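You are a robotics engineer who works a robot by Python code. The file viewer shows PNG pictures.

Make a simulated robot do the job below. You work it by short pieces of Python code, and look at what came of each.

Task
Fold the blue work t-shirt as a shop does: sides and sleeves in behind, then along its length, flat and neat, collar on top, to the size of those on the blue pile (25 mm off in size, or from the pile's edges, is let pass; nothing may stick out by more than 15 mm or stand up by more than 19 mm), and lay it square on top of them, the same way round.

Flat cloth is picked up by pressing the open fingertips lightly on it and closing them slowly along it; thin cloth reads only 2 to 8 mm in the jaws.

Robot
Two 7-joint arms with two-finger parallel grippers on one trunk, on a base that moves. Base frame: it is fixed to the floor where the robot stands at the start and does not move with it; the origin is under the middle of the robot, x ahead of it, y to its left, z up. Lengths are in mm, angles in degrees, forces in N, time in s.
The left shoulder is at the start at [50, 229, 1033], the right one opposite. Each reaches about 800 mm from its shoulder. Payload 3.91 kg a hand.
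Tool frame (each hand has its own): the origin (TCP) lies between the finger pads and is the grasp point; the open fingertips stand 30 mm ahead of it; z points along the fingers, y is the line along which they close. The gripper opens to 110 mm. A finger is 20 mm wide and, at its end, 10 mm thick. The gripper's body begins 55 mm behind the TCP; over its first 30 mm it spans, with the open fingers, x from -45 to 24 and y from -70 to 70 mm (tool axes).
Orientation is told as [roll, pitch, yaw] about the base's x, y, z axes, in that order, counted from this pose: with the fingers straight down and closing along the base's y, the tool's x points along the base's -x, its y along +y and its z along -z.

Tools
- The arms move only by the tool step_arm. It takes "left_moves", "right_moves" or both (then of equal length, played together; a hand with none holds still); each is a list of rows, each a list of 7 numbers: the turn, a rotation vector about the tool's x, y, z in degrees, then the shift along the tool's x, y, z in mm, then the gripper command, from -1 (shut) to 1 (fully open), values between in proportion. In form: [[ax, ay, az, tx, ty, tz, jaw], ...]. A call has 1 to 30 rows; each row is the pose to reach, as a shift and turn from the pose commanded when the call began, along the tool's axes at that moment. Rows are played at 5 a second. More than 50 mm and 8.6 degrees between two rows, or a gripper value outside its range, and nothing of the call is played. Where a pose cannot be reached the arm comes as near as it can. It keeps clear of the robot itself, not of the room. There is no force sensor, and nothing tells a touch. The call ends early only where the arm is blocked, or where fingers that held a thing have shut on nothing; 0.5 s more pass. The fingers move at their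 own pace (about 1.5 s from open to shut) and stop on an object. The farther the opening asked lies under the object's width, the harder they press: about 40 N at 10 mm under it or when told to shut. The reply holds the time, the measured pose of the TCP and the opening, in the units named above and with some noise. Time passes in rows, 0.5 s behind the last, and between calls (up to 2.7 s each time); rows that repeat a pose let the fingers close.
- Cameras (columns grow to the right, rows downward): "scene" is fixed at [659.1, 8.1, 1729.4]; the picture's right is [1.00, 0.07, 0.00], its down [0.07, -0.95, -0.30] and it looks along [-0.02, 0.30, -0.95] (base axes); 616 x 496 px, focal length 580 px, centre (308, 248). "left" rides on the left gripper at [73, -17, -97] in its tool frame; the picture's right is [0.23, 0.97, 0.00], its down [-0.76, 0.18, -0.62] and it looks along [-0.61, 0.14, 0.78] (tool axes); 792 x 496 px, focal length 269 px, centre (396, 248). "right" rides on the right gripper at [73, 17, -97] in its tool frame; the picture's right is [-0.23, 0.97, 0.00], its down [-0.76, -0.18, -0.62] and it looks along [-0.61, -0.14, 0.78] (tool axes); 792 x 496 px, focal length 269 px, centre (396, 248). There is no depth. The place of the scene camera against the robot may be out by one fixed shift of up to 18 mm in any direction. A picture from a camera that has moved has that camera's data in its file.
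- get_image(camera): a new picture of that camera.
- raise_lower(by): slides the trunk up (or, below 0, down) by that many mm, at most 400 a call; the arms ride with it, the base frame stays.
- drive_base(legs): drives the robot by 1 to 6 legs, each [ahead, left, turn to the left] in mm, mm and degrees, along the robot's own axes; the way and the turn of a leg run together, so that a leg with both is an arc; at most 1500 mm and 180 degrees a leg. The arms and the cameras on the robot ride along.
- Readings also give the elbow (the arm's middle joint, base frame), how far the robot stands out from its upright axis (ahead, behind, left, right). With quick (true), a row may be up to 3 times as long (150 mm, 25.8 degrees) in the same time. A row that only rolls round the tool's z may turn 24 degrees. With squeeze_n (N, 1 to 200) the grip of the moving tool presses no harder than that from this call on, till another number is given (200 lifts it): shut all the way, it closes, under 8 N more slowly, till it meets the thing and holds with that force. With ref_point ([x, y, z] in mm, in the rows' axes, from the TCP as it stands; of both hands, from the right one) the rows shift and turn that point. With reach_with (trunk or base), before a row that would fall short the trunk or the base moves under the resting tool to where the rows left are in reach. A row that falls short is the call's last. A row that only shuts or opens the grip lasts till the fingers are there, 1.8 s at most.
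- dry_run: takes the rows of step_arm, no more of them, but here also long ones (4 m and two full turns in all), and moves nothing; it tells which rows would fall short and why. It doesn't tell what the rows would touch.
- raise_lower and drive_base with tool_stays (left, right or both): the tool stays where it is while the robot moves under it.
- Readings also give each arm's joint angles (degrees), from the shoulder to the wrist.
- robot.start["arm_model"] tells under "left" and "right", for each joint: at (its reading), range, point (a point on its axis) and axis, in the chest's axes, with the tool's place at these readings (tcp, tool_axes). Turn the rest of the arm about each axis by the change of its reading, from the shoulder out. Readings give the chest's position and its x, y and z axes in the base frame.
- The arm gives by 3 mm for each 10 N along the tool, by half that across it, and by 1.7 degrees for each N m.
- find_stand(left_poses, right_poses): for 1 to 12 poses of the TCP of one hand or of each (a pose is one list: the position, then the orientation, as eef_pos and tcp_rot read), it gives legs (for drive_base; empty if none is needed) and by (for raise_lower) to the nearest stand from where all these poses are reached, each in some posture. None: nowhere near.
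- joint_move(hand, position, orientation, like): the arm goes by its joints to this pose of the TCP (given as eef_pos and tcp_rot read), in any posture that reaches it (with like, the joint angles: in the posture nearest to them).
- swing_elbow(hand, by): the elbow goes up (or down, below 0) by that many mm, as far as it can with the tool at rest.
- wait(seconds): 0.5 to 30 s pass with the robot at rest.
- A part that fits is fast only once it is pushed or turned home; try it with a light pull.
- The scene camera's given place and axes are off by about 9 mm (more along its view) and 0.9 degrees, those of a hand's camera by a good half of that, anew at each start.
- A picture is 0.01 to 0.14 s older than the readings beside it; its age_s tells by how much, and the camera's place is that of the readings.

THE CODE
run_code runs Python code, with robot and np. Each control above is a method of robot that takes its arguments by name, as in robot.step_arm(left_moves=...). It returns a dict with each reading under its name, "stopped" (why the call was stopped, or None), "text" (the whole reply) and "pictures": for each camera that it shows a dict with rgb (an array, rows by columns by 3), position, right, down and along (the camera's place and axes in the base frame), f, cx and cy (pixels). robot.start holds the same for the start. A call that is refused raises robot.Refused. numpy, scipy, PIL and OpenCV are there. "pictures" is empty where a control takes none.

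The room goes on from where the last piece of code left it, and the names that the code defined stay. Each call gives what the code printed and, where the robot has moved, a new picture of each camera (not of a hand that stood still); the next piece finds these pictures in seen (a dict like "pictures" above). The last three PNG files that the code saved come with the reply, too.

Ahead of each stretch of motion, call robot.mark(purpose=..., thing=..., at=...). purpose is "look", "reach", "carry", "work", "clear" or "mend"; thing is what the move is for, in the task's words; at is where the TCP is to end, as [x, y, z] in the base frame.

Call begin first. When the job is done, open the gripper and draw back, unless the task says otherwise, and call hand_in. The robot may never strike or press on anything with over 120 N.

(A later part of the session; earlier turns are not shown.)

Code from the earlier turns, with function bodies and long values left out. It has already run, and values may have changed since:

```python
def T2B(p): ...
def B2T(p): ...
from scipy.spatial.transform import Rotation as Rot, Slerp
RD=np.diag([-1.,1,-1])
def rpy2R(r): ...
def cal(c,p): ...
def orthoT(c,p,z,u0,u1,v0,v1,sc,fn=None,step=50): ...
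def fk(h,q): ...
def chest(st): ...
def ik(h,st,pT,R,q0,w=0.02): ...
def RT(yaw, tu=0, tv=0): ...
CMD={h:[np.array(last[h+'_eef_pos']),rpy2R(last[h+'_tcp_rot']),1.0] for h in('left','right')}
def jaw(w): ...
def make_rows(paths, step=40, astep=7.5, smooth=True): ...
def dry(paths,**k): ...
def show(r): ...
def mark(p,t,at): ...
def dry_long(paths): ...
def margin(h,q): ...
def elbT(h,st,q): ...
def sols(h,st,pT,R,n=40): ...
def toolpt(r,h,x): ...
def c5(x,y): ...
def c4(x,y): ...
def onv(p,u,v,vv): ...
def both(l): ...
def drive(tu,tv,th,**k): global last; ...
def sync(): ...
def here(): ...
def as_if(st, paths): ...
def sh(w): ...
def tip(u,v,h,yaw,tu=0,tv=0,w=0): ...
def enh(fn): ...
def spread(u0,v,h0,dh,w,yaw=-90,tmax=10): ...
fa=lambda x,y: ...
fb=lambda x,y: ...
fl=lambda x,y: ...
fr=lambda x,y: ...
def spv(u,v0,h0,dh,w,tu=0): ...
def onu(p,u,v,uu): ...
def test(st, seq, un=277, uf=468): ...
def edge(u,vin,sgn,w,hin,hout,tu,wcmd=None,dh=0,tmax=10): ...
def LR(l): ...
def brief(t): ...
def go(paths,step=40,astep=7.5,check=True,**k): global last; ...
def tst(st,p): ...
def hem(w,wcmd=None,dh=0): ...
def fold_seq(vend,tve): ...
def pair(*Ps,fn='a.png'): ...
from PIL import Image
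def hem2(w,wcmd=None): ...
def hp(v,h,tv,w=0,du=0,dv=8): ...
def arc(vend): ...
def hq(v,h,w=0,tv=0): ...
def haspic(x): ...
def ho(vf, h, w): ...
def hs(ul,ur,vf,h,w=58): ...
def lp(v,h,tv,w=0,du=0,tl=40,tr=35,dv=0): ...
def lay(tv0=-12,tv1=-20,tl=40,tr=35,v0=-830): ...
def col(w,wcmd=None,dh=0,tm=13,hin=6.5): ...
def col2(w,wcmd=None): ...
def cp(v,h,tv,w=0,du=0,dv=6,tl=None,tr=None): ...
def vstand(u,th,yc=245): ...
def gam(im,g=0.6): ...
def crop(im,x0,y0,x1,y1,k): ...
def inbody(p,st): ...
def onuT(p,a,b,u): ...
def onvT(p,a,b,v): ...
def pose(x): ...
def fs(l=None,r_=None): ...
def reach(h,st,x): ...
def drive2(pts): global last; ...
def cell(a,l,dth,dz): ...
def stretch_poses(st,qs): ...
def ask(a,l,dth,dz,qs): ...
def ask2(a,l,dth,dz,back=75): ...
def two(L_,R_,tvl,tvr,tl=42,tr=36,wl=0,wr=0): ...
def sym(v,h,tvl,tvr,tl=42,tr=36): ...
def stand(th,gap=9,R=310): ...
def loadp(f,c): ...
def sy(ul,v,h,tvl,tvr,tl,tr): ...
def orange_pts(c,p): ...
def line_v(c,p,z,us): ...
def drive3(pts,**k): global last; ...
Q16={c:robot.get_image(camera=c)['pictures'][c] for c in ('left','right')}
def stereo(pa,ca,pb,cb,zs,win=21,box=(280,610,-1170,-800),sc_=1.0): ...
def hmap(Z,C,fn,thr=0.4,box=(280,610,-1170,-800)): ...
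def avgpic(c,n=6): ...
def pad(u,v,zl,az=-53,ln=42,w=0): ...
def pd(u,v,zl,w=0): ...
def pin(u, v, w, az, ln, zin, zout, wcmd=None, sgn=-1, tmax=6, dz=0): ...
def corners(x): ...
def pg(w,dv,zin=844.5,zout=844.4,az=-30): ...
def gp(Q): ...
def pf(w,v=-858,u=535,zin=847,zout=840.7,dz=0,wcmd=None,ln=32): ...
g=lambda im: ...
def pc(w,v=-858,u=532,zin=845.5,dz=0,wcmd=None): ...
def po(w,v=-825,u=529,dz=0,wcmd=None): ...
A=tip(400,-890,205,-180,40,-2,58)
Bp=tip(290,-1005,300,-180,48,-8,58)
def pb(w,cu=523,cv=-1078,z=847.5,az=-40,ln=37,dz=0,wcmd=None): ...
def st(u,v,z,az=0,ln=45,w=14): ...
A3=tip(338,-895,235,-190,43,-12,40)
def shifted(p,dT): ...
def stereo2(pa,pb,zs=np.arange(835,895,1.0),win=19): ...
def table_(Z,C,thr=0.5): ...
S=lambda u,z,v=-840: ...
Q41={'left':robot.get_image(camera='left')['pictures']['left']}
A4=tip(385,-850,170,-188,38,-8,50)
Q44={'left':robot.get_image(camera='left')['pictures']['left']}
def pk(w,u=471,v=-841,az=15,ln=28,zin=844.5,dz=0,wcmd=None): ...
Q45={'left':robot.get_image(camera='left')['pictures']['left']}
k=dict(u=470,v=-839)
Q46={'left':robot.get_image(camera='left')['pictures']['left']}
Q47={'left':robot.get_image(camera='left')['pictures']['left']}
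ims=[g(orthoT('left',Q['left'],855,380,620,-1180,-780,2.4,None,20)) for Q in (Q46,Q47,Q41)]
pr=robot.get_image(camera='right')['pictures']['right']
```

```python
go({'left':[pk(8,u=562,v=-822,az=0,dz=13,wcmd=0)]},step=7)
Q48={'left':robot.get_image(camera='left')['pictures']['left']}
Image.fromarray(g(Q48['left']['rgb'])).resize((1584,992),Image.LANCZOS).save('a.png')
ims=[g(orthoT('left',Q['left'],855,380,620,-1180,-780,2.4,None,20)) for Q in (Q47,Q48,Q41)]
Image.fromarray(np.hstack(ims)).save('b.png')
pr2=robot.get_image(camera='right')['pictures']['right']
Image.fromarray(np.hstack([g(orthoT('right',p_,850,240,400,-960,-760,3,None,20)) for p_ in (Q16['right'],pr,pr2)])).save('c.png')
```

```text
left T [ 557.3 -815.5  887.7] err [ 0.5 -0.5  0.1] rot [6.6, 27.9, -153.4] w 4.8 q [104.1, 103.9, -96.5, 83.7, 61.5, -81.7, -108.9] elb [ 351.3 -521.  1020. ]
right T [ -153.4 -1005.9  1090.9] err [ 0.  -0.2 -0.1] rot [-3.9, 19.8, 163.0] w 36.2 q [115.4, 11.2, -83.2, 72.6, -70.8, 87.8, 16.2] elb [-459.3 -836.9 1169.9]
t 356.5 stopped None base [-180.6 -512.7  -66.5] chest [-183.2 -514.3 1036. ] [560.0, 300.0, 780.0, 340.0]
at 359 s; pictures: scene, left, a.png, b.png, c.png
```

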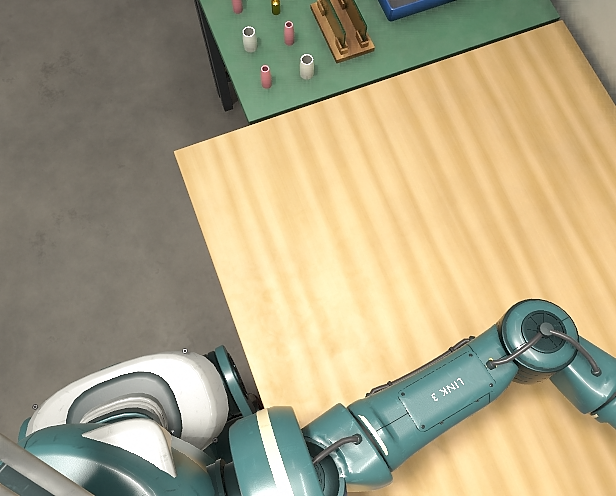

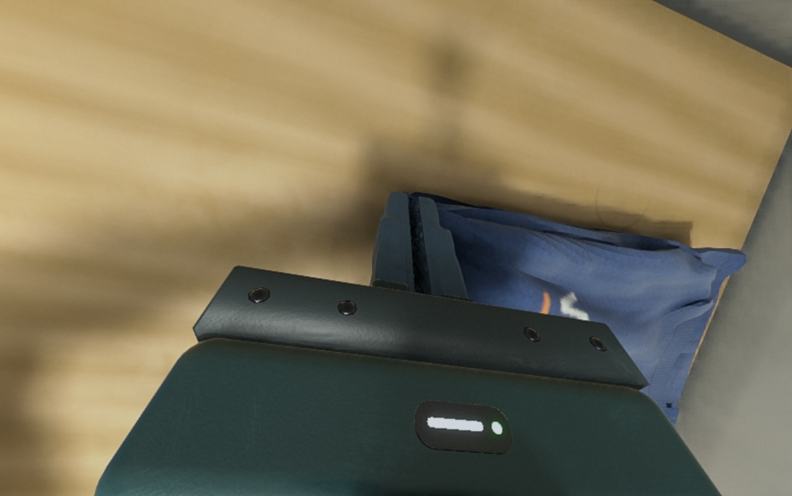

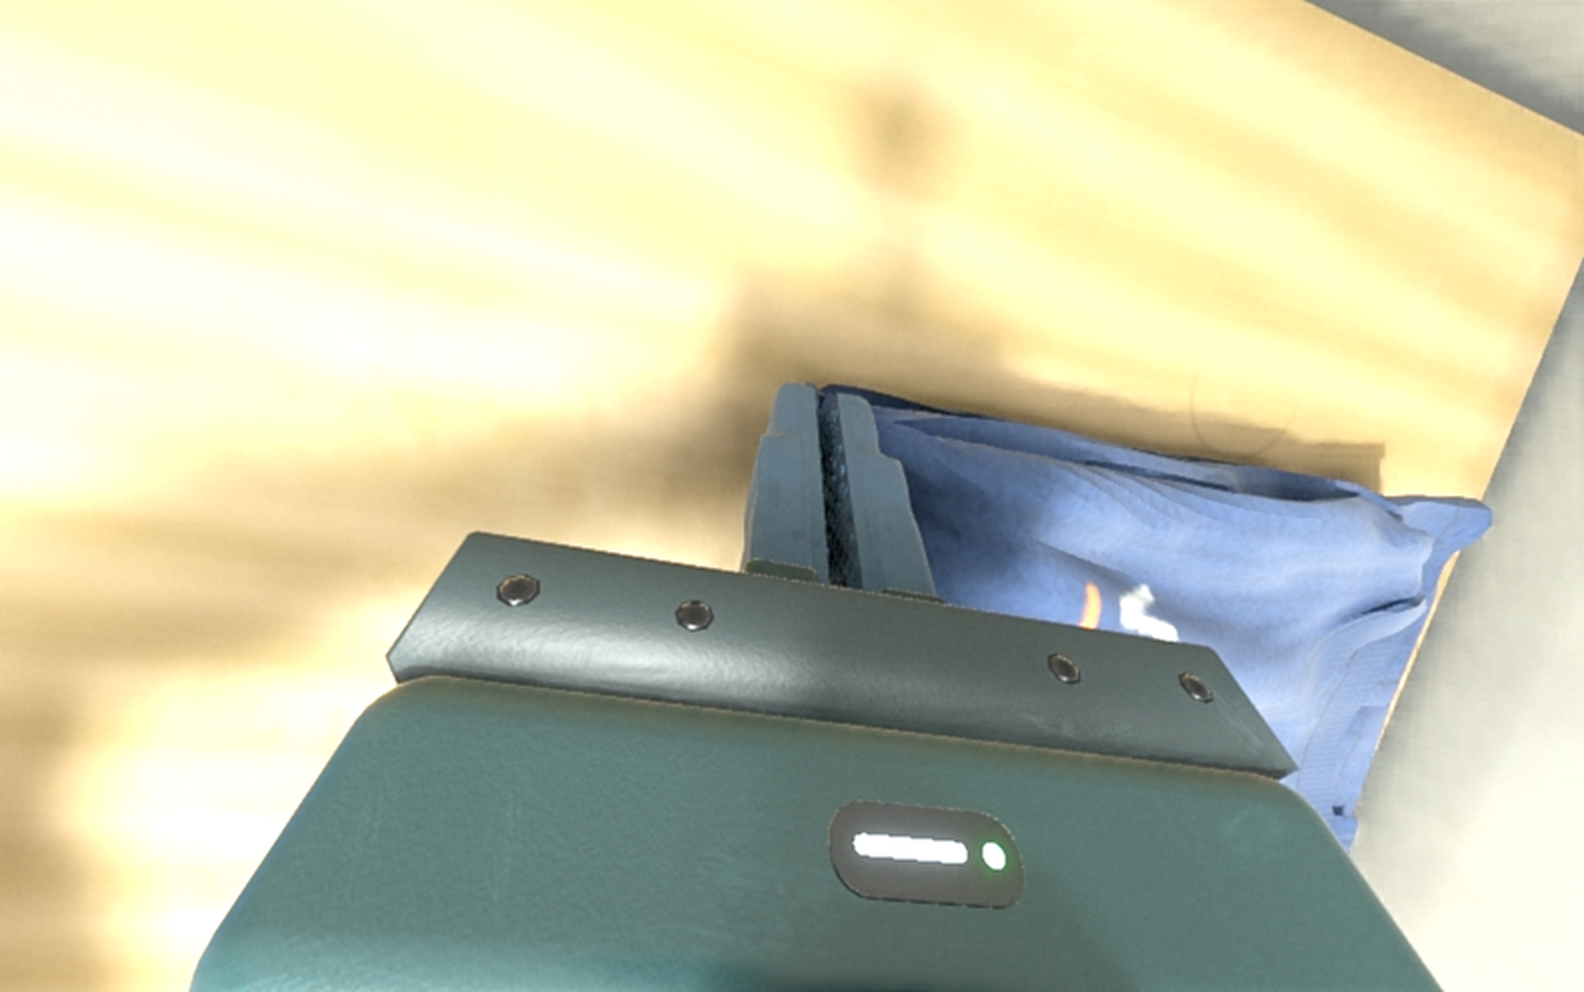

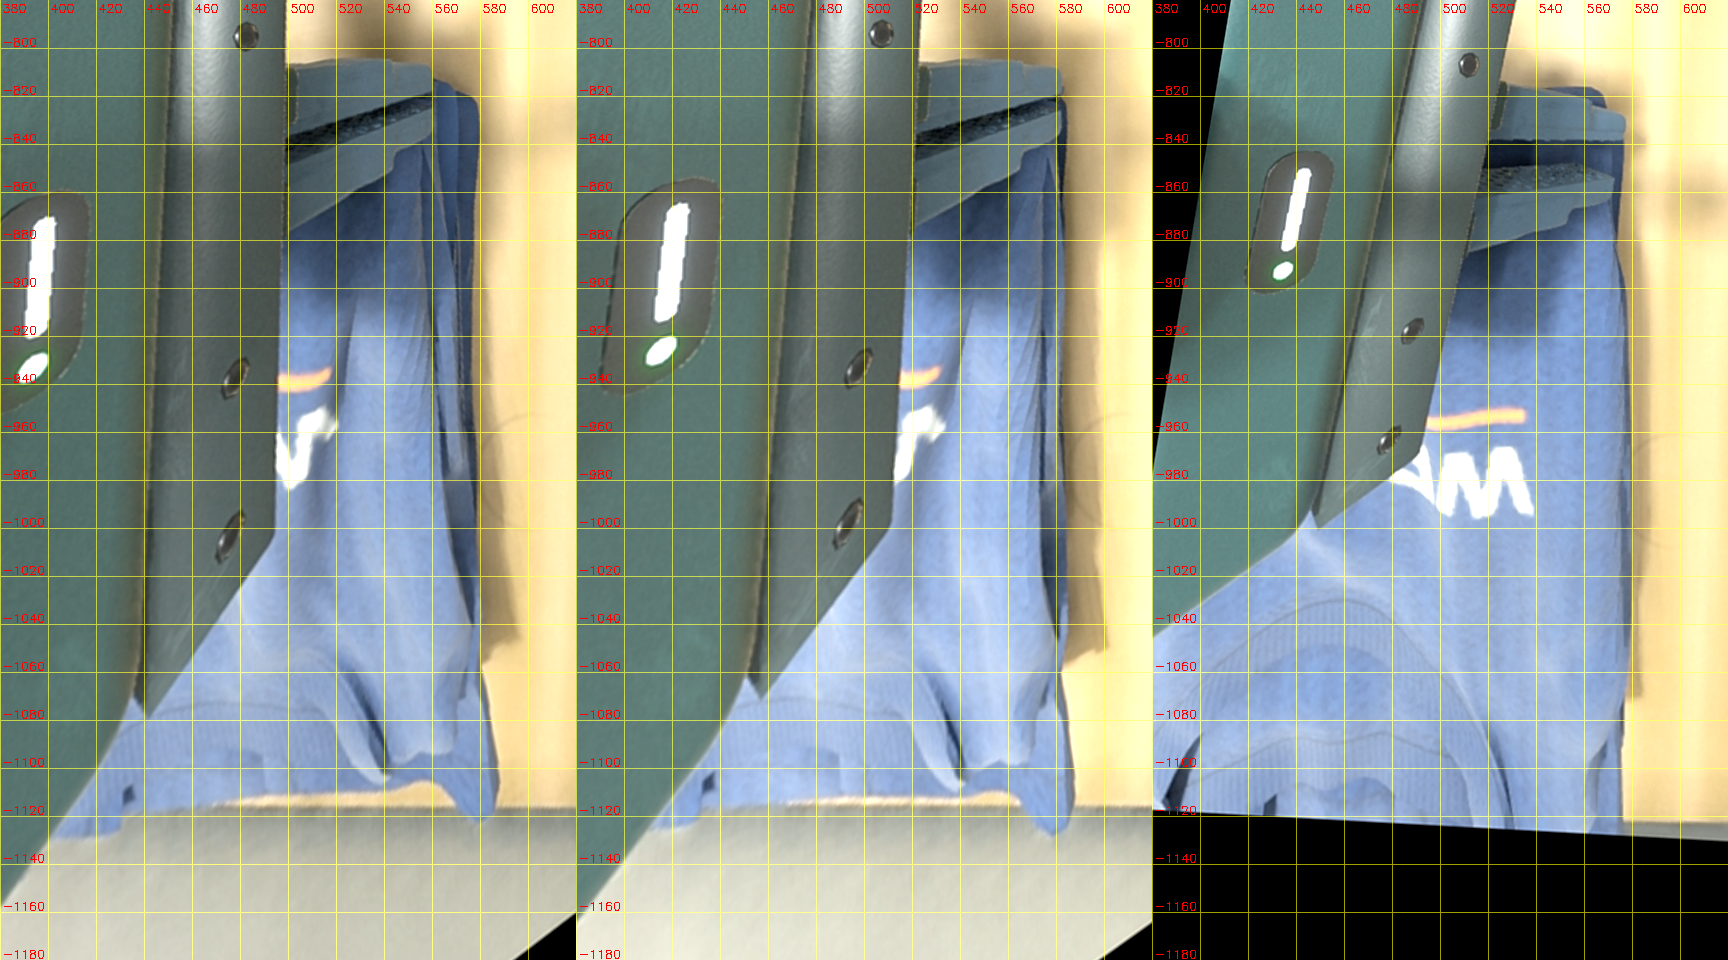

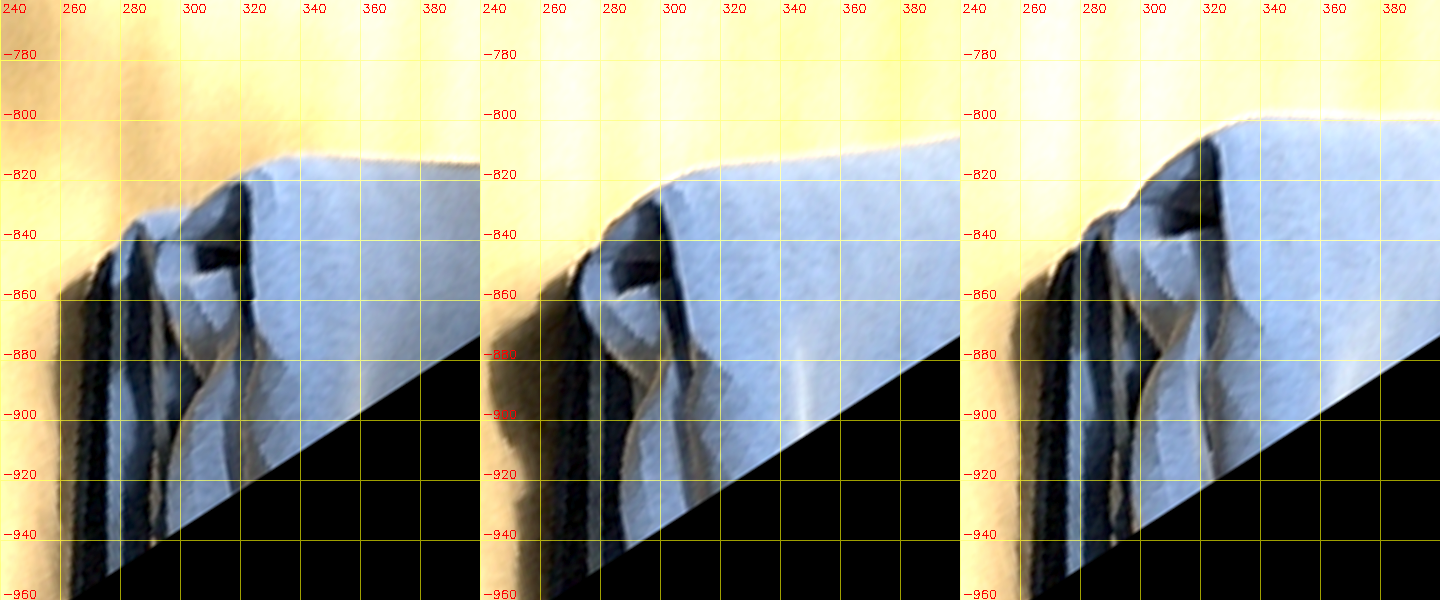

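```python
k=dict(u=561,v=-826,az=0)
go({'left':[pk(8,dz=4,wcmd=0,**k),pk(14,dz=5,wcmd=22,**k),pk(28,dz=6,wcmd=34,**k),pk(36,dz=12,**k),pk(40,dz=45,**k),A3]},step=[6,10,10,10,20,48])
Q49={'left':robot.get_image(camera='left')['pictures']['left']}
go({'left':[Bp]},step=48)
Q50={'left':robot.get_image(camera='left')['pictures']['left']}
Image.fromarray(Q49['left']['rgb']).resize((1584,992),Image.LANCZOS).save('a.png')
Image.fromarray(g(orthoT('left',Q50['left'],852,250,640,-1200,-770,2.5,None,50))).save('b.png')
Z,C=stereo2(Q49['left'],Q50['left'],np.arange(835,905,1.0));table_(Z,C);hmap(Z-7,C,'c.png')
```

```text
left T [ 317.6 -889.6 1059.7] err [-0.1 -0.2  0.2] rot [5.5, 44.3, -162.8] w 38.6 q [6.1, 126.1, 2.9, 116.1, 82.6, -90.5, -73.6] elb [ 294.9 -573.  1221. ]
right T [ -153.2 -1005.8  1091. ] err [ 0.2 -0.1  0. ] rot [-3.9, 19.8, 163.0] w 36.2 q [115.5, 11.2, -83.4, 72.5, -70.6, 87.7, 16.2] elb [-458.9 -835.9 1170.9]
t 367.4 stopped None base [-180.6 -512.7  -66.5] chest [-183.1 -514.3 1036. ] [560.0, 300.0, 550.0, 330.0]
left T [  267.8 -1001.5  1123.3] err [ 0.  -0.2  0.3] rot [10.4, 47.5, -150.1] w 58.0 q [-25.8, 141.6, 30.1, 86.9, 88.0, -97.5, -69.4] elb [ 227.7 -696.  1253. ]
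right T [ -153.2 -1005.7  1091.1] err [0.2 0.  0.1] rot [-3.8, 19.8, 163.0] w 36.2 q [115.5, 11.2, -83.4, 72.5, -70.6, 87.7, 16.2] elb [-458.9 -835.9 1170.9]
t 368.6 stopped None base [-180.6 -512.7  -66.5] chest [-183.  -514.1 1035.9] [560.0, 300.0, 490.0, 330.0]
offset 2.0 0.89
     [320, 340, 360, 380, 400, 420, 440, 460, 480, 500, 520, 540, 560]
-840 [0, 870, 873, 871, 870, 867, 865, 870, 871, 867, 864, 861, 904]
-860 [0, 0, 0, 875, 869, 865, 872, 871, 871, 869, 867, 867, 867]
-880 [0, 0, 0, 871, 865, 865, 867, 869, 875, 874, 873, 872, 875]
-900 [0, 0, 0, 0, 869, 870, 860, 866, 871, 875, 875, 900, 876]
-920 [853, 863, 857, 859, 868, 865, 858, 863, 864, 874, 876, 875, 873]
-940 [0, 0, 855, 856, 864, 857, 859, 859, 859, 874, 875, 895, 871]
-960 [0, 0, 852, 854, 861, 854, 857, 854, 855, 864, 868, 870, 901]
-980 [0, 0, 0, 860, 863, 851, 852, 853, 854, 864, 867, 898, 904]
-1000 [0, 0, 0, 0, 0, 850, 848, 851, 852, 865, 865, 901, 878]
-1020 [904, 0, 0, 0, 857, 852, 850, 846, 847, 860, 861, 852, 875]
-1040 [0, 0, 852, 853, 854, 851, 847, 841, 845, 857, 854, 850, 902]
-1060 [904, 862, 852, 852, 852, 847, 841, 840, 845, 852, 851, 848, 896]
-1080 [843, 889, 850, 850, 850, 843, 840, 840, 842, 845, 850, 851, 900]
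-1100 [838, 846, 849, 848, 846, 844, 841, 840, 841, 843, 846, 850, 897]
-1120 [0, 0, 850, 851, 846, 844, 839, 839, 839, 843, 842, 843, 896]
at 369 s; pictures: scene, left, a.png, b.png, c.png
```

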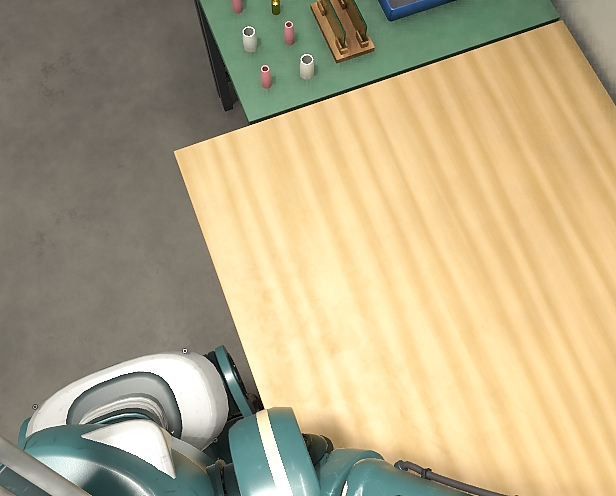

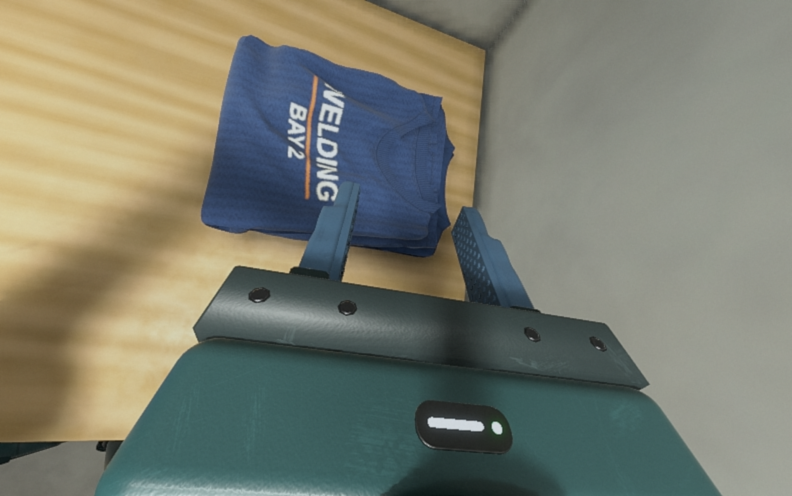

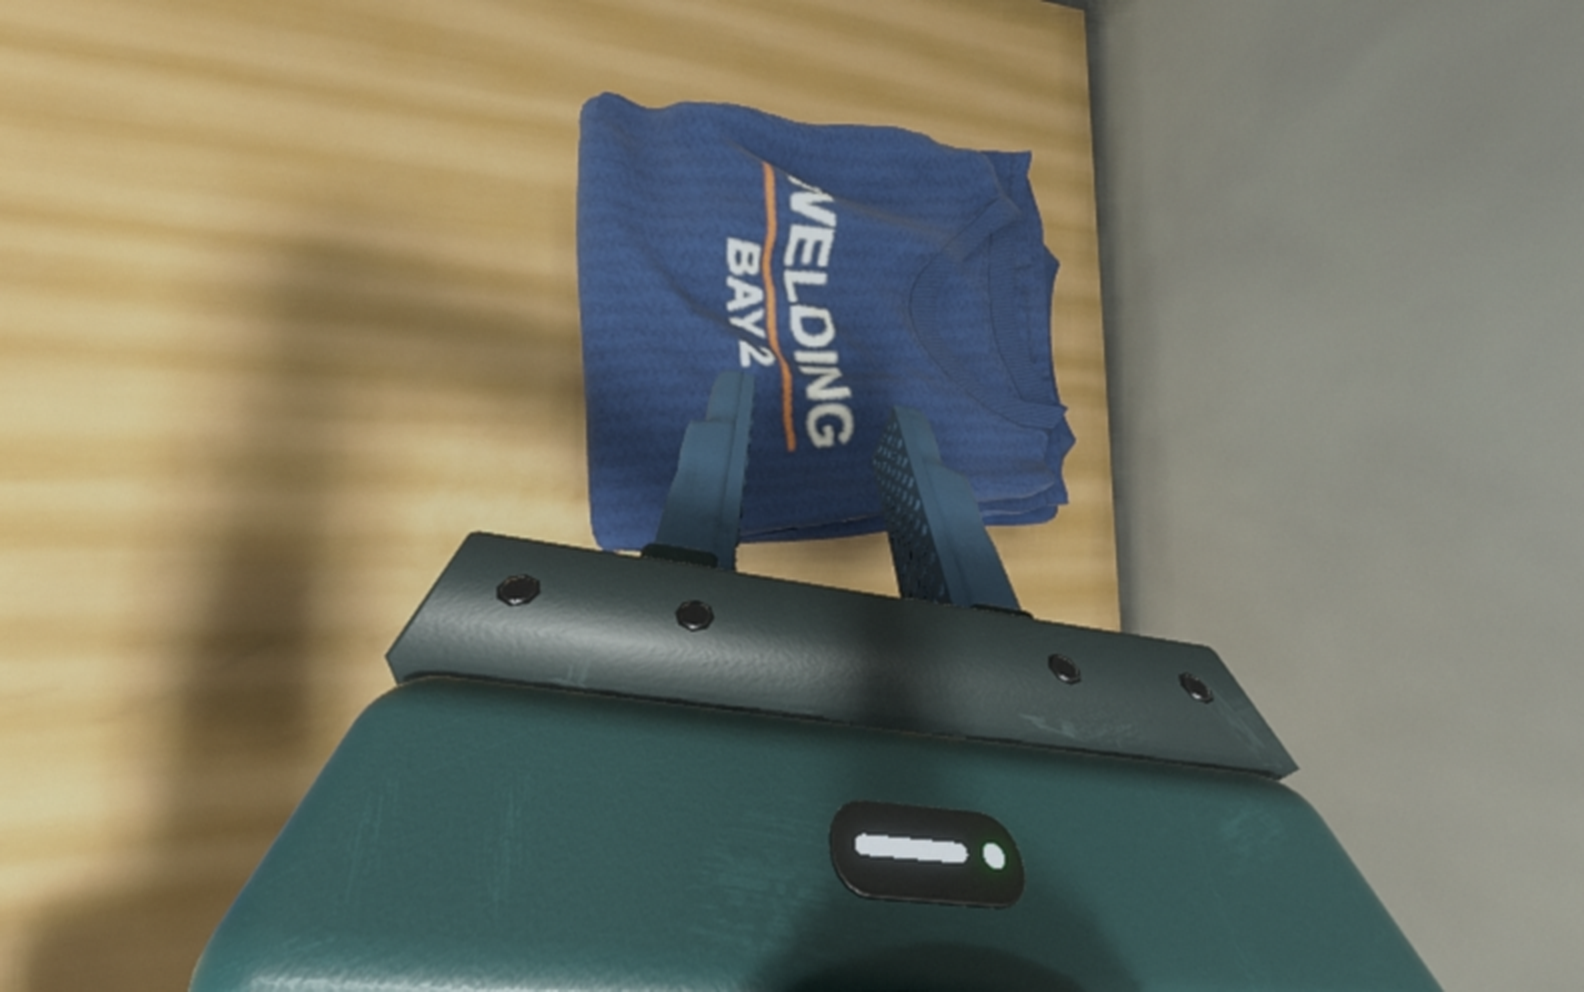

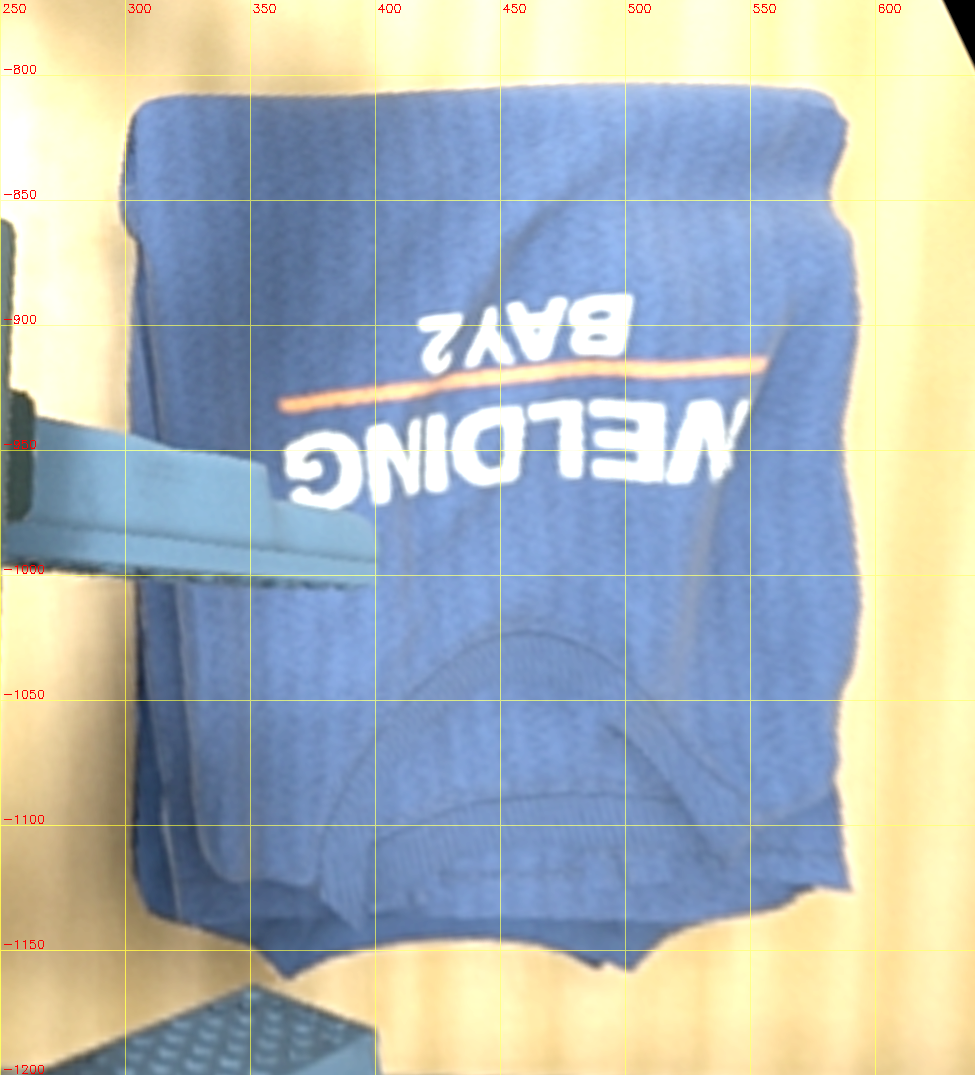

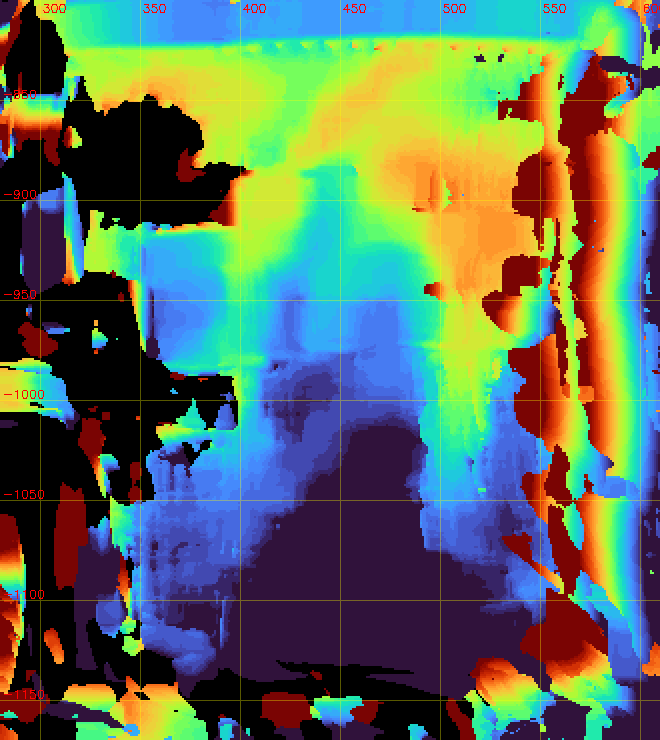

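```python
def ps(w,u=563,v=-1074,z=848,zo=None,az=-15,ln=44,dz=0,wcmd=None): return pin(u,v,w,az,ln,z,(z if zo is None else zo)-0.01,wcmd=wcmd,dz=dz)
for az in (-5,-15,-25):
  for ln in (36,42,48):
    print(az,ln,tst(None,{'left':[ps(38,az=az,ln=ln,dz=45),ps(38,az=az,ln=ln),ps(5,az=az,ln=ln,u=550,v=-1112,dz=12),ps(5,az=az,ln=ln,u=550,v=-1112)]}))
Image.fromarray(g(orthoT('left',Q49['left'],853,450,620,-1170,-1030,6,None,20))).save('a.png')
```

```text
-5 36 left: row 1, 2, 3, 4 (row 1: joint 1 at its end; short by 65.0 mm and 3.0 degrees
-5 42 left: row 1, 2, 3, 4 (row 1: joint 1 at its end; short by 53.0 mm and 1.0 degrees
-5 48 left: row 1, 2, 3, 4 (row 1: joint 1 at its end; short by 42.0 mm and 1.0 degrees
-15 36 left: row 1, 2, 3, 4 (row 1: joint 1 at its end; short by 43.0 mm and 2.0 degrees
-15 42 left: row 1, 2, 3, 4 (row 1: joint 1 at its end; short by 29.0 mm and 1.0 degrees
-15 48 left: row 1, 2, 3, 4 (row 1: joint 1 at its end; short by 17.0 mm and 1.0 degrees
-25 36 left: row 1, 2, 3, 4 (row 1: joint 1 at its end; short by 28.0 mm and 2.0 degrees
-25 42 left: row 1, 2, 3, 4 (row 1: joint 1 at its end; short by 7.0 mm and 1.0 degrees
-25 48 left: row 2, 3, 4 (row 2: joint 1 at its end; short by 10.0 mm and 0.0 degrees
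at 369 s; pictures: scene, a.png
```

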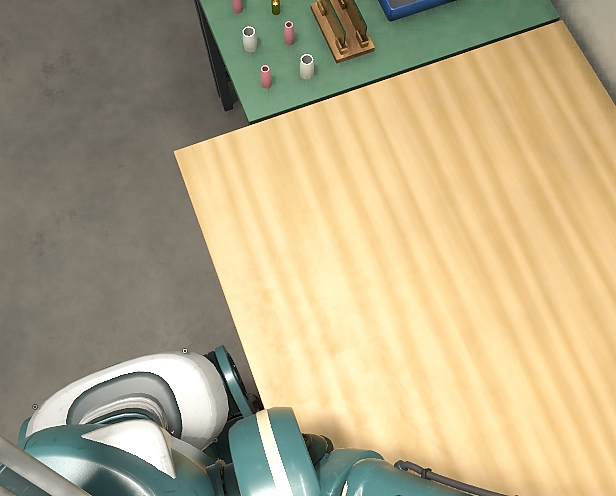

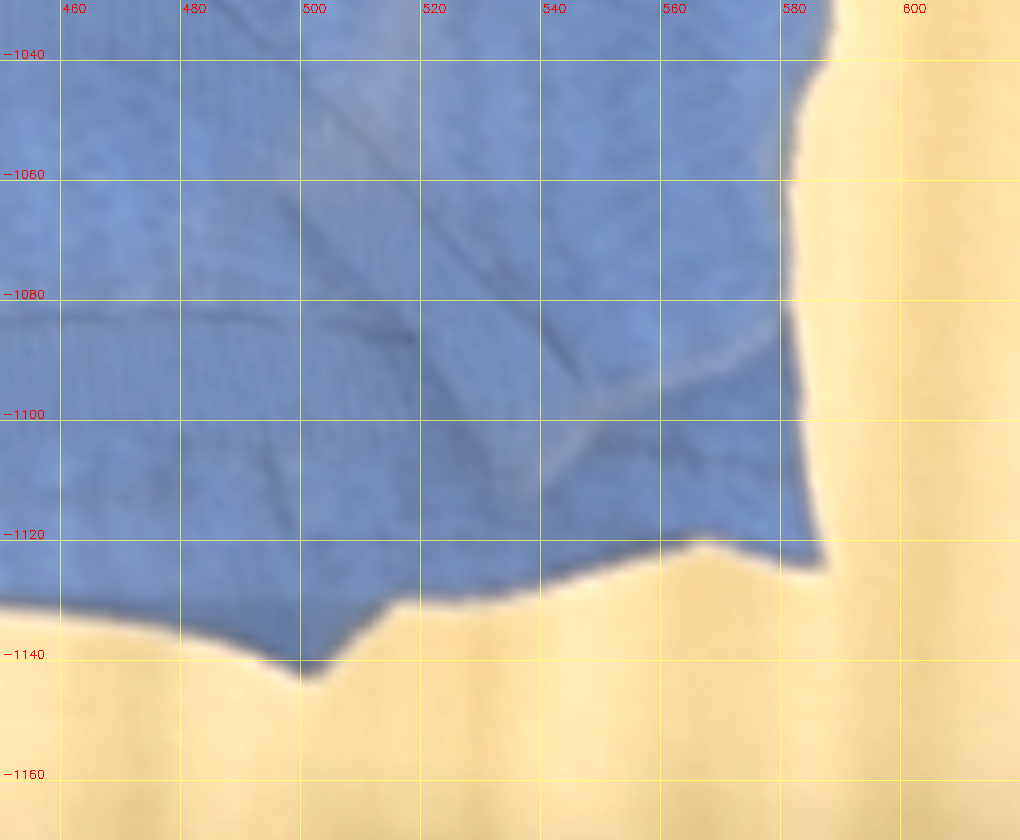

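```python
mark('mend','shoulder of the blue work t-shirt',ps(38)[0])
r=robot.swing_elbow(hand='left',by=-75);last=r;show(r);print(r['text'][:200])
sync()
for az in (-5,-15,-25):
  for ln in (36,42,48):
    print(az,ln,tst(None,{'left':[ps(38,az=az,ln=ln,dz=45),ps(38,az=az,ln=ln),ps(5,az=az,ln=ln,u=550,v=-1112,dz=12),ps(5,az=az,ln=ln,u=550,v=-1112)]}))
```

```text
left T [  268.7 -1001.1  1123. ] err [ 0.9  0.2 -0. ] rot [10.7, 47.6, -150.3] w 58.0 q [-42.1, 129.2, 60.1, 87.5, 68.9, -114.1, -73.1] elb [ 271.3 -720.7 1185. ]
right T [ -153.2 -1005.9  1091.1] err [ 0.2 -0.2  0.1] rot [-3.9, 19.8, 163.0] w 36.2 q [115.5, 11.2, -83.4, 72.5, -70.6, 87.7, 16.2] elb [-458.9 -835.9 1170.9]
t 369.8 stopped None base [-180.6 -512.7  -66.5] chest [-183.  -514.3 1036. ] [560.0, 300.0, 530.0, 330.0]
t: 369.8
left_eef_pos: [1063.1, -342.1, 1123.0]
left_tcp_rot: [10.7, 47.6, -150.3]
left_width: 58.0
left_joint angles: [-42.1, 129.2, 60.1, 87.5, 68.9, -114.1, -73.1]
left_elbow: [947.0, -86.9, 1185.0
-5 36 left: row 1, 2, 3, 4 (row 1: joint 1 at its end; short by 65.0 mm and 3.0 degrees
-5 42 left: row 1, 2, 3, 4 (row 1: joint 1 at its end; short by 53.0 mm and 1.0 degrees
-5 48 left: row 1, 2, 3, 4 (row 1: joint 1 at its end; short by 42.0 mm and 1.0 degrees
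-15 36 left: row 1, 2, 3, 4 (row 1: joint 1 at its end; short by 43.0 mm and 2.0 degrees
-15 42 left: row 1, 2, 3, 4 (row 1: joint 1 at its end; short by 29.0 mm and 1.0 degrees
-15 48 left: row 1, 2, 3, 4 (row 1: joint 1 at its end; short by 12.0 mm and 1.0 degrees
-25 36 left: row 1, 2, 3, 4 (row 1: joint 1 at its end; short by 26.0 mm and 2.0 degrees
-25 42 left: row 1, 2, 3, 4 (row 1: joint 1 at its end; short by 7.0 mm and 0.0 degrees
-25 48 left: row 2, 3, 4 (row 2: joint 1 at its end; short by 9.0 mm and 0.0 degrees
at 370 s; pictures: scene
```

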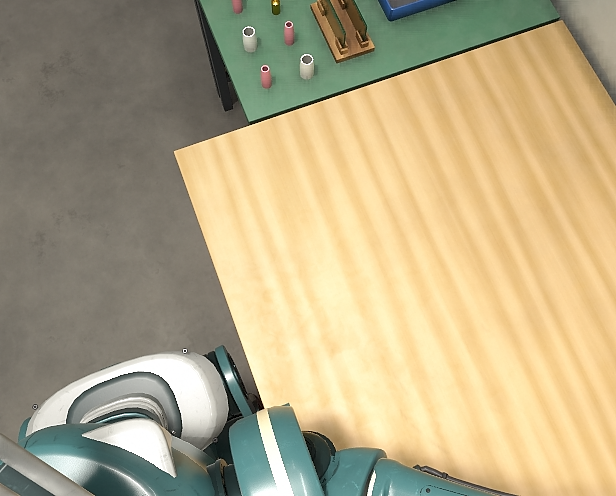

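```python
stn=here();c_,Rc_=chest(stn)
H=ps(40,u=535,v=-1050,az=-15,ln=42,dz=130)
q0=np.array(last['left_joint angles']);q1,e=ik('left',stn,H[0],H[1],np.array([115,62,-119,55,65,-70,-110.]));print(q1.round(),e)
for f in np.linspace(0,1,11):
    q=q0+f*(q1-q0);p,R,pts=fk('left',q)
    W=lambda x:B2T(c_+Rc_@x).round()
    print(round(f,1),'tcp',W(p),'tip',W(p+R[:,2]*30),'cam',W(p+R@np.array([100,-17,-97])),'wrist',W(pts[5]),'elb',W(pts[3]))
```

```text
[ 114.   55. -118.   37.   69.  -74. -120.] 0.012101504332811564
0.0 tcp [  265. -1004.  1123.] tip [  287. -1008.  1103.] cam [ 262. -970. 1259.] wrist [ 125. -980. 1249.] elb [ 270. -724. 1185.]
0.1 tcp [ 375. -954. 1137.] tip [ 397. -954. 1116.] cam [ 370. -915. 1271.] wrist [ 237. -951. 1268.] elb [ 299. -668. 1186.]
0.2 tcp [ 467. -893. 1114.] tip [ 486. -891. 1091.] cam [ 469. -851. 1248.] wrist [ 343. -906. 1258.] elb [ 323. -621. 1165.]
0.3 tcp [ 531. -843. 1057.] tip [ 547. -840. 1032.] cam [ 547. -799. 1189.] wrist [ 429. -864. 1216.] elb [ 340. -590. 1129.]
0.4 tcp [ 564. -819.  980.] tip [ 576. -815.  953.] cam [ 597. -774. 1109.] wrist [ 485. -842. 1152.] elb [ 351. -580. 1086.]
0.5 tcp [ 568. -828.  904.] tip [ 578. -825.  876.] cam [ 619. -786. 1029.] wrist [ 509. -848. 1084.] elb [ 354. -592. 1047.]
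0.6 tcp [ 554. -865.  848.] tip [ 562. -862.  819.] cam [ 617. -829.  968.] wrist [ 505. -880. 1031.] elb [ 350. -622. 1019.]
0.7 tcp [ 532. -919.  824.] tip [ 540. -918.  796.] cam [ 600. -894.  945.] wrist [ 482. -928. 1007.] elb [ 340. -663. 1010.]
0.8 tcp [ 515. -980.  841.] tip [ 526. -980.  813.] cam [ 577. -964.  966.] wrist [ 450. -978. 1020.] elb [ 324. -705. 1024.]
0.9 tcp [  510. -1033.   902.] tip [  524. -1036.   875.] cam [  553. -1022.  1035.] wrist [  420. -1017.  1068.] elb [ 305. -739. 1058.]
1.0 tcp [  518. -1066.  1007.] tip [  537. -1071.   985.] cam [  531. -1052.  1146.] wrist [  395. -1033.  1148.] elb [ 282. -757. 1108.]
at 370 s; pictures: none, as the robot has not moved
```

```python
W=lambda x:B2T(c_+Rc_@x)
def sim(q0,q1):
    P=[];Cm=[]
    for f in np.linspace(0,1,21):
        p,R,pts=fk('left',q0+f*(q1-q0));P.append(W(p+R[:,2]*30));Cm.append(W(p))
    return np.array(P),np.array(Cm)
res=[]
for u in (400,450,500):
  for v in (-860,-920,-980):
    for h in (200,260,320):
      for qq in ([135,75,-120,90,60,-100,-90],[110,85,-95,90,60,-100,-90],[70,100,-60,90,70,-90,-90]):
        X=tip(u,v,h,-192,42,-10,40);q1,e=ik('left',stn,X[0],X[1],np.array(qq,float))
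        if e>1: continue
        P,Cm=sim(q0,q1);L=np.linalg.norm(np.diff(Cm,axis=0),axis=1).sum()+np.linalg.norm(Cm[-1]-ps(38,dz=40)[0])
        res.append((round(L),u,v,h,q1.round().tolist(),P[:,2].min().round(),P[:,1].min().round()))
for r_ in sorted([x for x in res if x[5]>960])[:14]: print(r_)
```

```text
(552, 400, -860, 260, [25.0, 117.0, -7.0, 111.0, 76.0, -99.0, -92.0], np.float64(1063.0), np.float64(-1008.0))
(558, 400, -860, 260, [26.0, 111.0, -4.0, 111.0, 72.0, -105.0, -94.0], np.float64(1063.0), np.float64(-1008.0))
(558, 400, -860, 260, [26.0, 111.0, -4.0, 111.0, 72.0, -104.0, -94.0], np.float64(1063.0), np.float64(-1008.0))
(569, 400, -860, 320, [19.0, 128.0, -2.0, 103.0, 86.0, -95.0, -97.0], np.float64(1103.0), np.float64(-1008.0))
(569, 400, -860, 320, [19.0, 129.0, -3.0, 103.0, 87.0, -94.0, -97.0], np.float64(1103.0), np.float64(-1008.0))
(569, 400, -860, 320, [19.0, 129.0, -3.0, 103.0, 87.0, -94.0, -97.0], np.float64(1103.0), np.float64(-1008.0))
(583, 450, -860, 320, [20.0, 125.0, -6.0, 96.0, 83.0, -92.0, -105.0], np.float64(1103.0), np.float64(-1008.0))
(584, 450, -860, 320, [21.0, 123.0, -4.0, 96.0, 81.0, -94.0, -105.0], np.float64(1103.0), np.float64(-1008.0))
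(608, 500, -860, 320, [20.0, 123.0, -8.0, 87.0, 81.0, -88.0, -112.0], np.float64(1103.0), np.float64(-1008.0))
(611, 450, -860, 260, [44.0, 97.0, -13.0, 104.0, 56.0, -112.0, -108.0], np.float64(1063.0), np.float64(-1008.0))
(612, 450, -860, 260, [44.0, 97.0, -13.0, 104.0, 56.0, -112.0, -108.0], np.float64(1063.0), np.float64(-1008.0))
(612, 450, -860, 260, [45.0, 97.0, -13.0, 104.0, 56.0, -112.0, -108.0], np.float64(1063.0), np.float64(-1008.0))
(673, 400, -860, 200, [68.0, 97.0, -44.0, 117.0, 57.0, -112.0, -94.0], np.float64(1003.0), np.float64(-1008.0))
(674, 400, -860, 200, [68.0, 97.0, -45.0, 117.0, 57.0, -112.0, -94.0], np.float64(1003.0), np.float64(-1008.0))
at 370 s; pictures: none, as the robot has not moved
```

```python
for X,qq in ((A,[155.1,81.9,-134.9,104.7,60.6,-115,-83.9]),(A4,[113.2,95.9,-89.9,119.4,57.3,-115,-89]),(tip(450,-880,190,-190,36,-8,40),[130,85,-115,95,60,-100,-100]),(tip(470,-900,200,-190,34,-8,40),[130,80,-115,90,60,-100,-100]),(tip(480,-900,240,-190,30,-8,40),[130,80,-115,90,60,-100,-100])):
    q1,e=ik('left',stn,X[0],X[1],np.array(qq,float),w=0.1);P,Cm=sim(q0,q1)
    print(q1.round(),round(e,1),'min z',P[:,2].min().round(),'len',np.linalg.norm(np.diff(Cm,axis=0),axis=1).sum().round());print(P[::4].round().tolist())
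```

```text
[ 163.   80. -144.  103.   62. -112.  -83.] 11.1 min z 934.0 len 639.0
[[287.0, -1008.0, 1103.0], [438.0, -864.0, 1143.0], [501.0, -772.0, 1050.0], [474.0, -802.0, 951.0], [418.0, -876.0, 942.0], [402.0, -900.0, 1006.0]]
[  86.   98.  -65.  120.   60. -112.  -88.] 1.7 min z 973.0 len 428.0
[[287.0, -1008.0, 1103.0], [374.0, -925.0, 1144.0], [433.0, -847.0, 1125.0], [454.0, -807.0, 1067.0], [434.0, -813.0, 1006.0], [385.0, -850.0, 973.0]]
[ 135.   93. -108.  102.   54. -110. -105.] 0.1 min z 974.0 len 589.0
[[287.0, -1008.0, 1103.0], [418.0, -888.0, 1167.0], [500.0, -781.0, 1123.0], [519.0, -759.0, 1032.0], [491.0, -813.0, 977.0], [450.0, -880.0, 993.0]]
[ 136.   89. -110.   92.   56. -107. -108.] 0.1 min z 970.0 len 601.0
[[287.0, -1008.0, 1103.0], [427.0, -887.0, 1162.0], [513.0, -783.0, 1111.0], [530.0, -772.0, 1016.0], [502.0, -835.0, 970.0], [470.0, -900.0, 1003.0]]
[ 140.   84. -108.   83.   59. -110. -115.] 0.1 min z 982.0 len 613.0
[[287.0, -1008.0, 1103.0], [434.0, -880.0, 1162.0], [519.0, -778.0, 1103.0], [532.0, -778.0, 1012.0], [504.0, -846.0, 984.0], [480.0, -900.0, 1043.0]]
at 370 s; pictures: none, as the robot has not moved
```

```python
X=tip(470,-900,205,-190,34,-8,40)
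def R2rpy(R): return Rot.from_matrix(R@RD.T).as_euler('xyz',degrees=True)
print(R2rpy(rpy2R([10.7,47.6,-150.3])))
assert np.allclose(rpy2R(R2rpy(X[1])),X[1],atol=1e-6)
r=robot.joint_move(hand='left',position=[float(x) for x in T2B(X[0])],orientation=[float(x) for x in R2rpy(X[1])],like=[136,89,-110,92,56,-107,-108]);last=r
CMD['left'][0]=T2B(X[0]);CMD['left'][1]=X[1];show(r)
Q51={'left':robot.get_image(camera='left')['pictures']['left']}
for az in (-5,-15,-25):
  for ln in (36,42,48):
    print(az,ln,tst(None,{'left':[ps(38,az=az,ln=ln,dz=45),ps(38,az=az,ln=ln),ps(5,az=az,ln=ln,u=550,v=-1112,dz=12),ps(5,az=az,ln=ln,u=550,v=-1112)]}))
```

```text
[  10.7   47.6 -150.3]
left T [ 453.5 -895.3 1034.1] err [0.2 0.7 1.3] rot [2.5, 35.0, -164.2] w 58.0 q [100.5, 87.7, -72.7, 91.8, 54.7, -108.2, -109.2] elb [ 353.1 -604.6 1049.2]
right T [ -153.7 -1005.8  1090.5] err [-0.5  0.1 -0.6] rot [-3.9, 19.8, 163.0] w 36.2 q [115.3, 11.4, -83.5, 72.8, -70.7, 87.5, 16.3] elb [-460.  -836.6 1171.1]
t 376.2 stopped None base [-180.6 -512.7  -66.5] chest [-183.3 -514.2 1037.6] [560.0, 300.0, 680.0, 340.0]
-5 36 left: row 1, 2, 3, 4 (row 1: the arm is stretched; short by 44.0 mm and 1.0 degrees
-5 42 left: row 1, 2, 3, 4 (row 1: the arm is stretched; short by 30.0 mm and 1.0 degrees
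-5 48 left: row 1, 2, 3, 4 (row 1: the arm is stretched; short by 17.0 mm and 1.0 degrees
-15 36 left: row 1, 2, 3, 4 (row 1: the arm is stretched; short by 27.0 mm and 1.0 degrees
-15 42 left: row 1, 2, 3, 4 (row 1: the arm is stretched; short by 8.0 mm and 0.0 degrees
-15 48 left: row 3, 4 (row 3: joint 4 at its end; short by 10.0 mm and 0.0 degrees
-25 36 left: row 1, 2, 3, 4 (row 1: the arm is stretched; short by 10.0 mm and 1.0 degrees
-25 42 left: row 3, 4 (row 3: the arm is stretched; short by 8.0 mm and 0.0 degrees
-25 48 every row is in reach
at 376 s; pictures: scene, left
```

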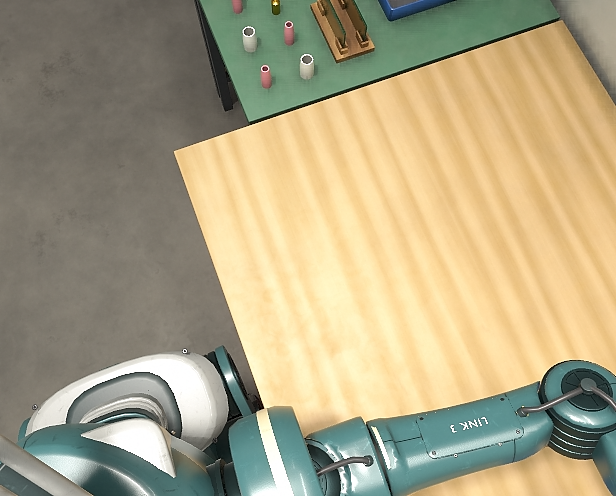

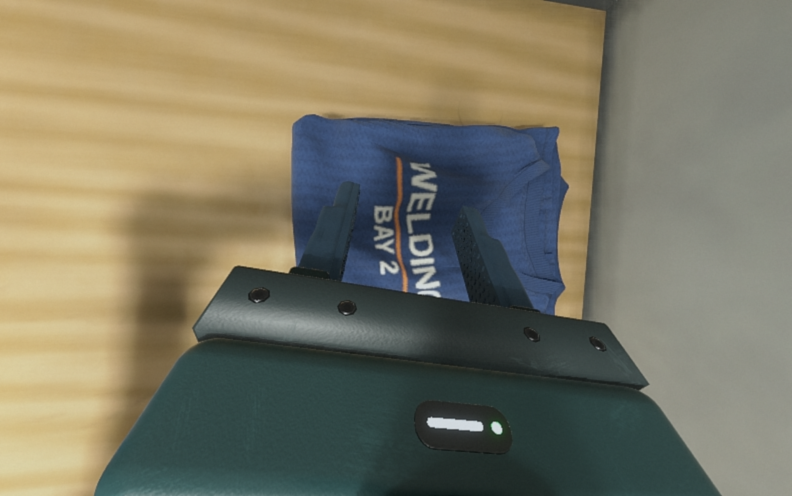

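```python
k=dict(az=-33,ln=42)
print(tst(None,{'left':[ps(38,u=549,v=-1086,dz=32,**k),ps(38,u=549,v=-1086,**k),ps(5,u=532,v=-1128,dz=12,**k),ps(5,u=532,v=-1128,**k)]}))
go({'left':[ps(40,u=530,v=-1050,az=-28,ln=41,dz=85),ps(38,u=549,v=-1086,dz=30,**k)]},step=[48,30])
Q52={'left':robot.get_image(camera='left')['pictures']['left']}
Image.fromarray(g(Q52['left']['rgb'])).resize((1584,992),Image.LANCZOS).save('a.png')
Image.fromarray(np.hstack([g(orthoT('left',Q['left'],853,470,610,-1170,-1030,6,None,20)) for Q in (Q51,Q52)])).save('b.png')
```

```text
every row is in reach
left T [  529.  -1093.8   908.4] err [0.9 1.2 1.4] rot [-0.2, 42.4, 172.0] w 39.0 q [85.2, 58.2, -74.5, 36.8, 52.4, -61.2, -138.1] elb [ 294.9 -753.  1027.9]
right T [ -153.6 -1005.6  1091. ] err [-0.4  0.3 -0.1] rot [-3.9, 19.8, 163.0] w 36.2 q [115.4, 11.3, -83.5, 72.8, -70.7, 87.6, 16.3] elb [-459.2 -836.9 1172.3]
t 378.2 stopped None base [-180.6 -512.7  -66.5] chest [-183.4 -514.2 1037.5] [610.0, 300.0, 760.0, 340.0]
at 378 s; pictures: scene, left, a.png, b.png
```

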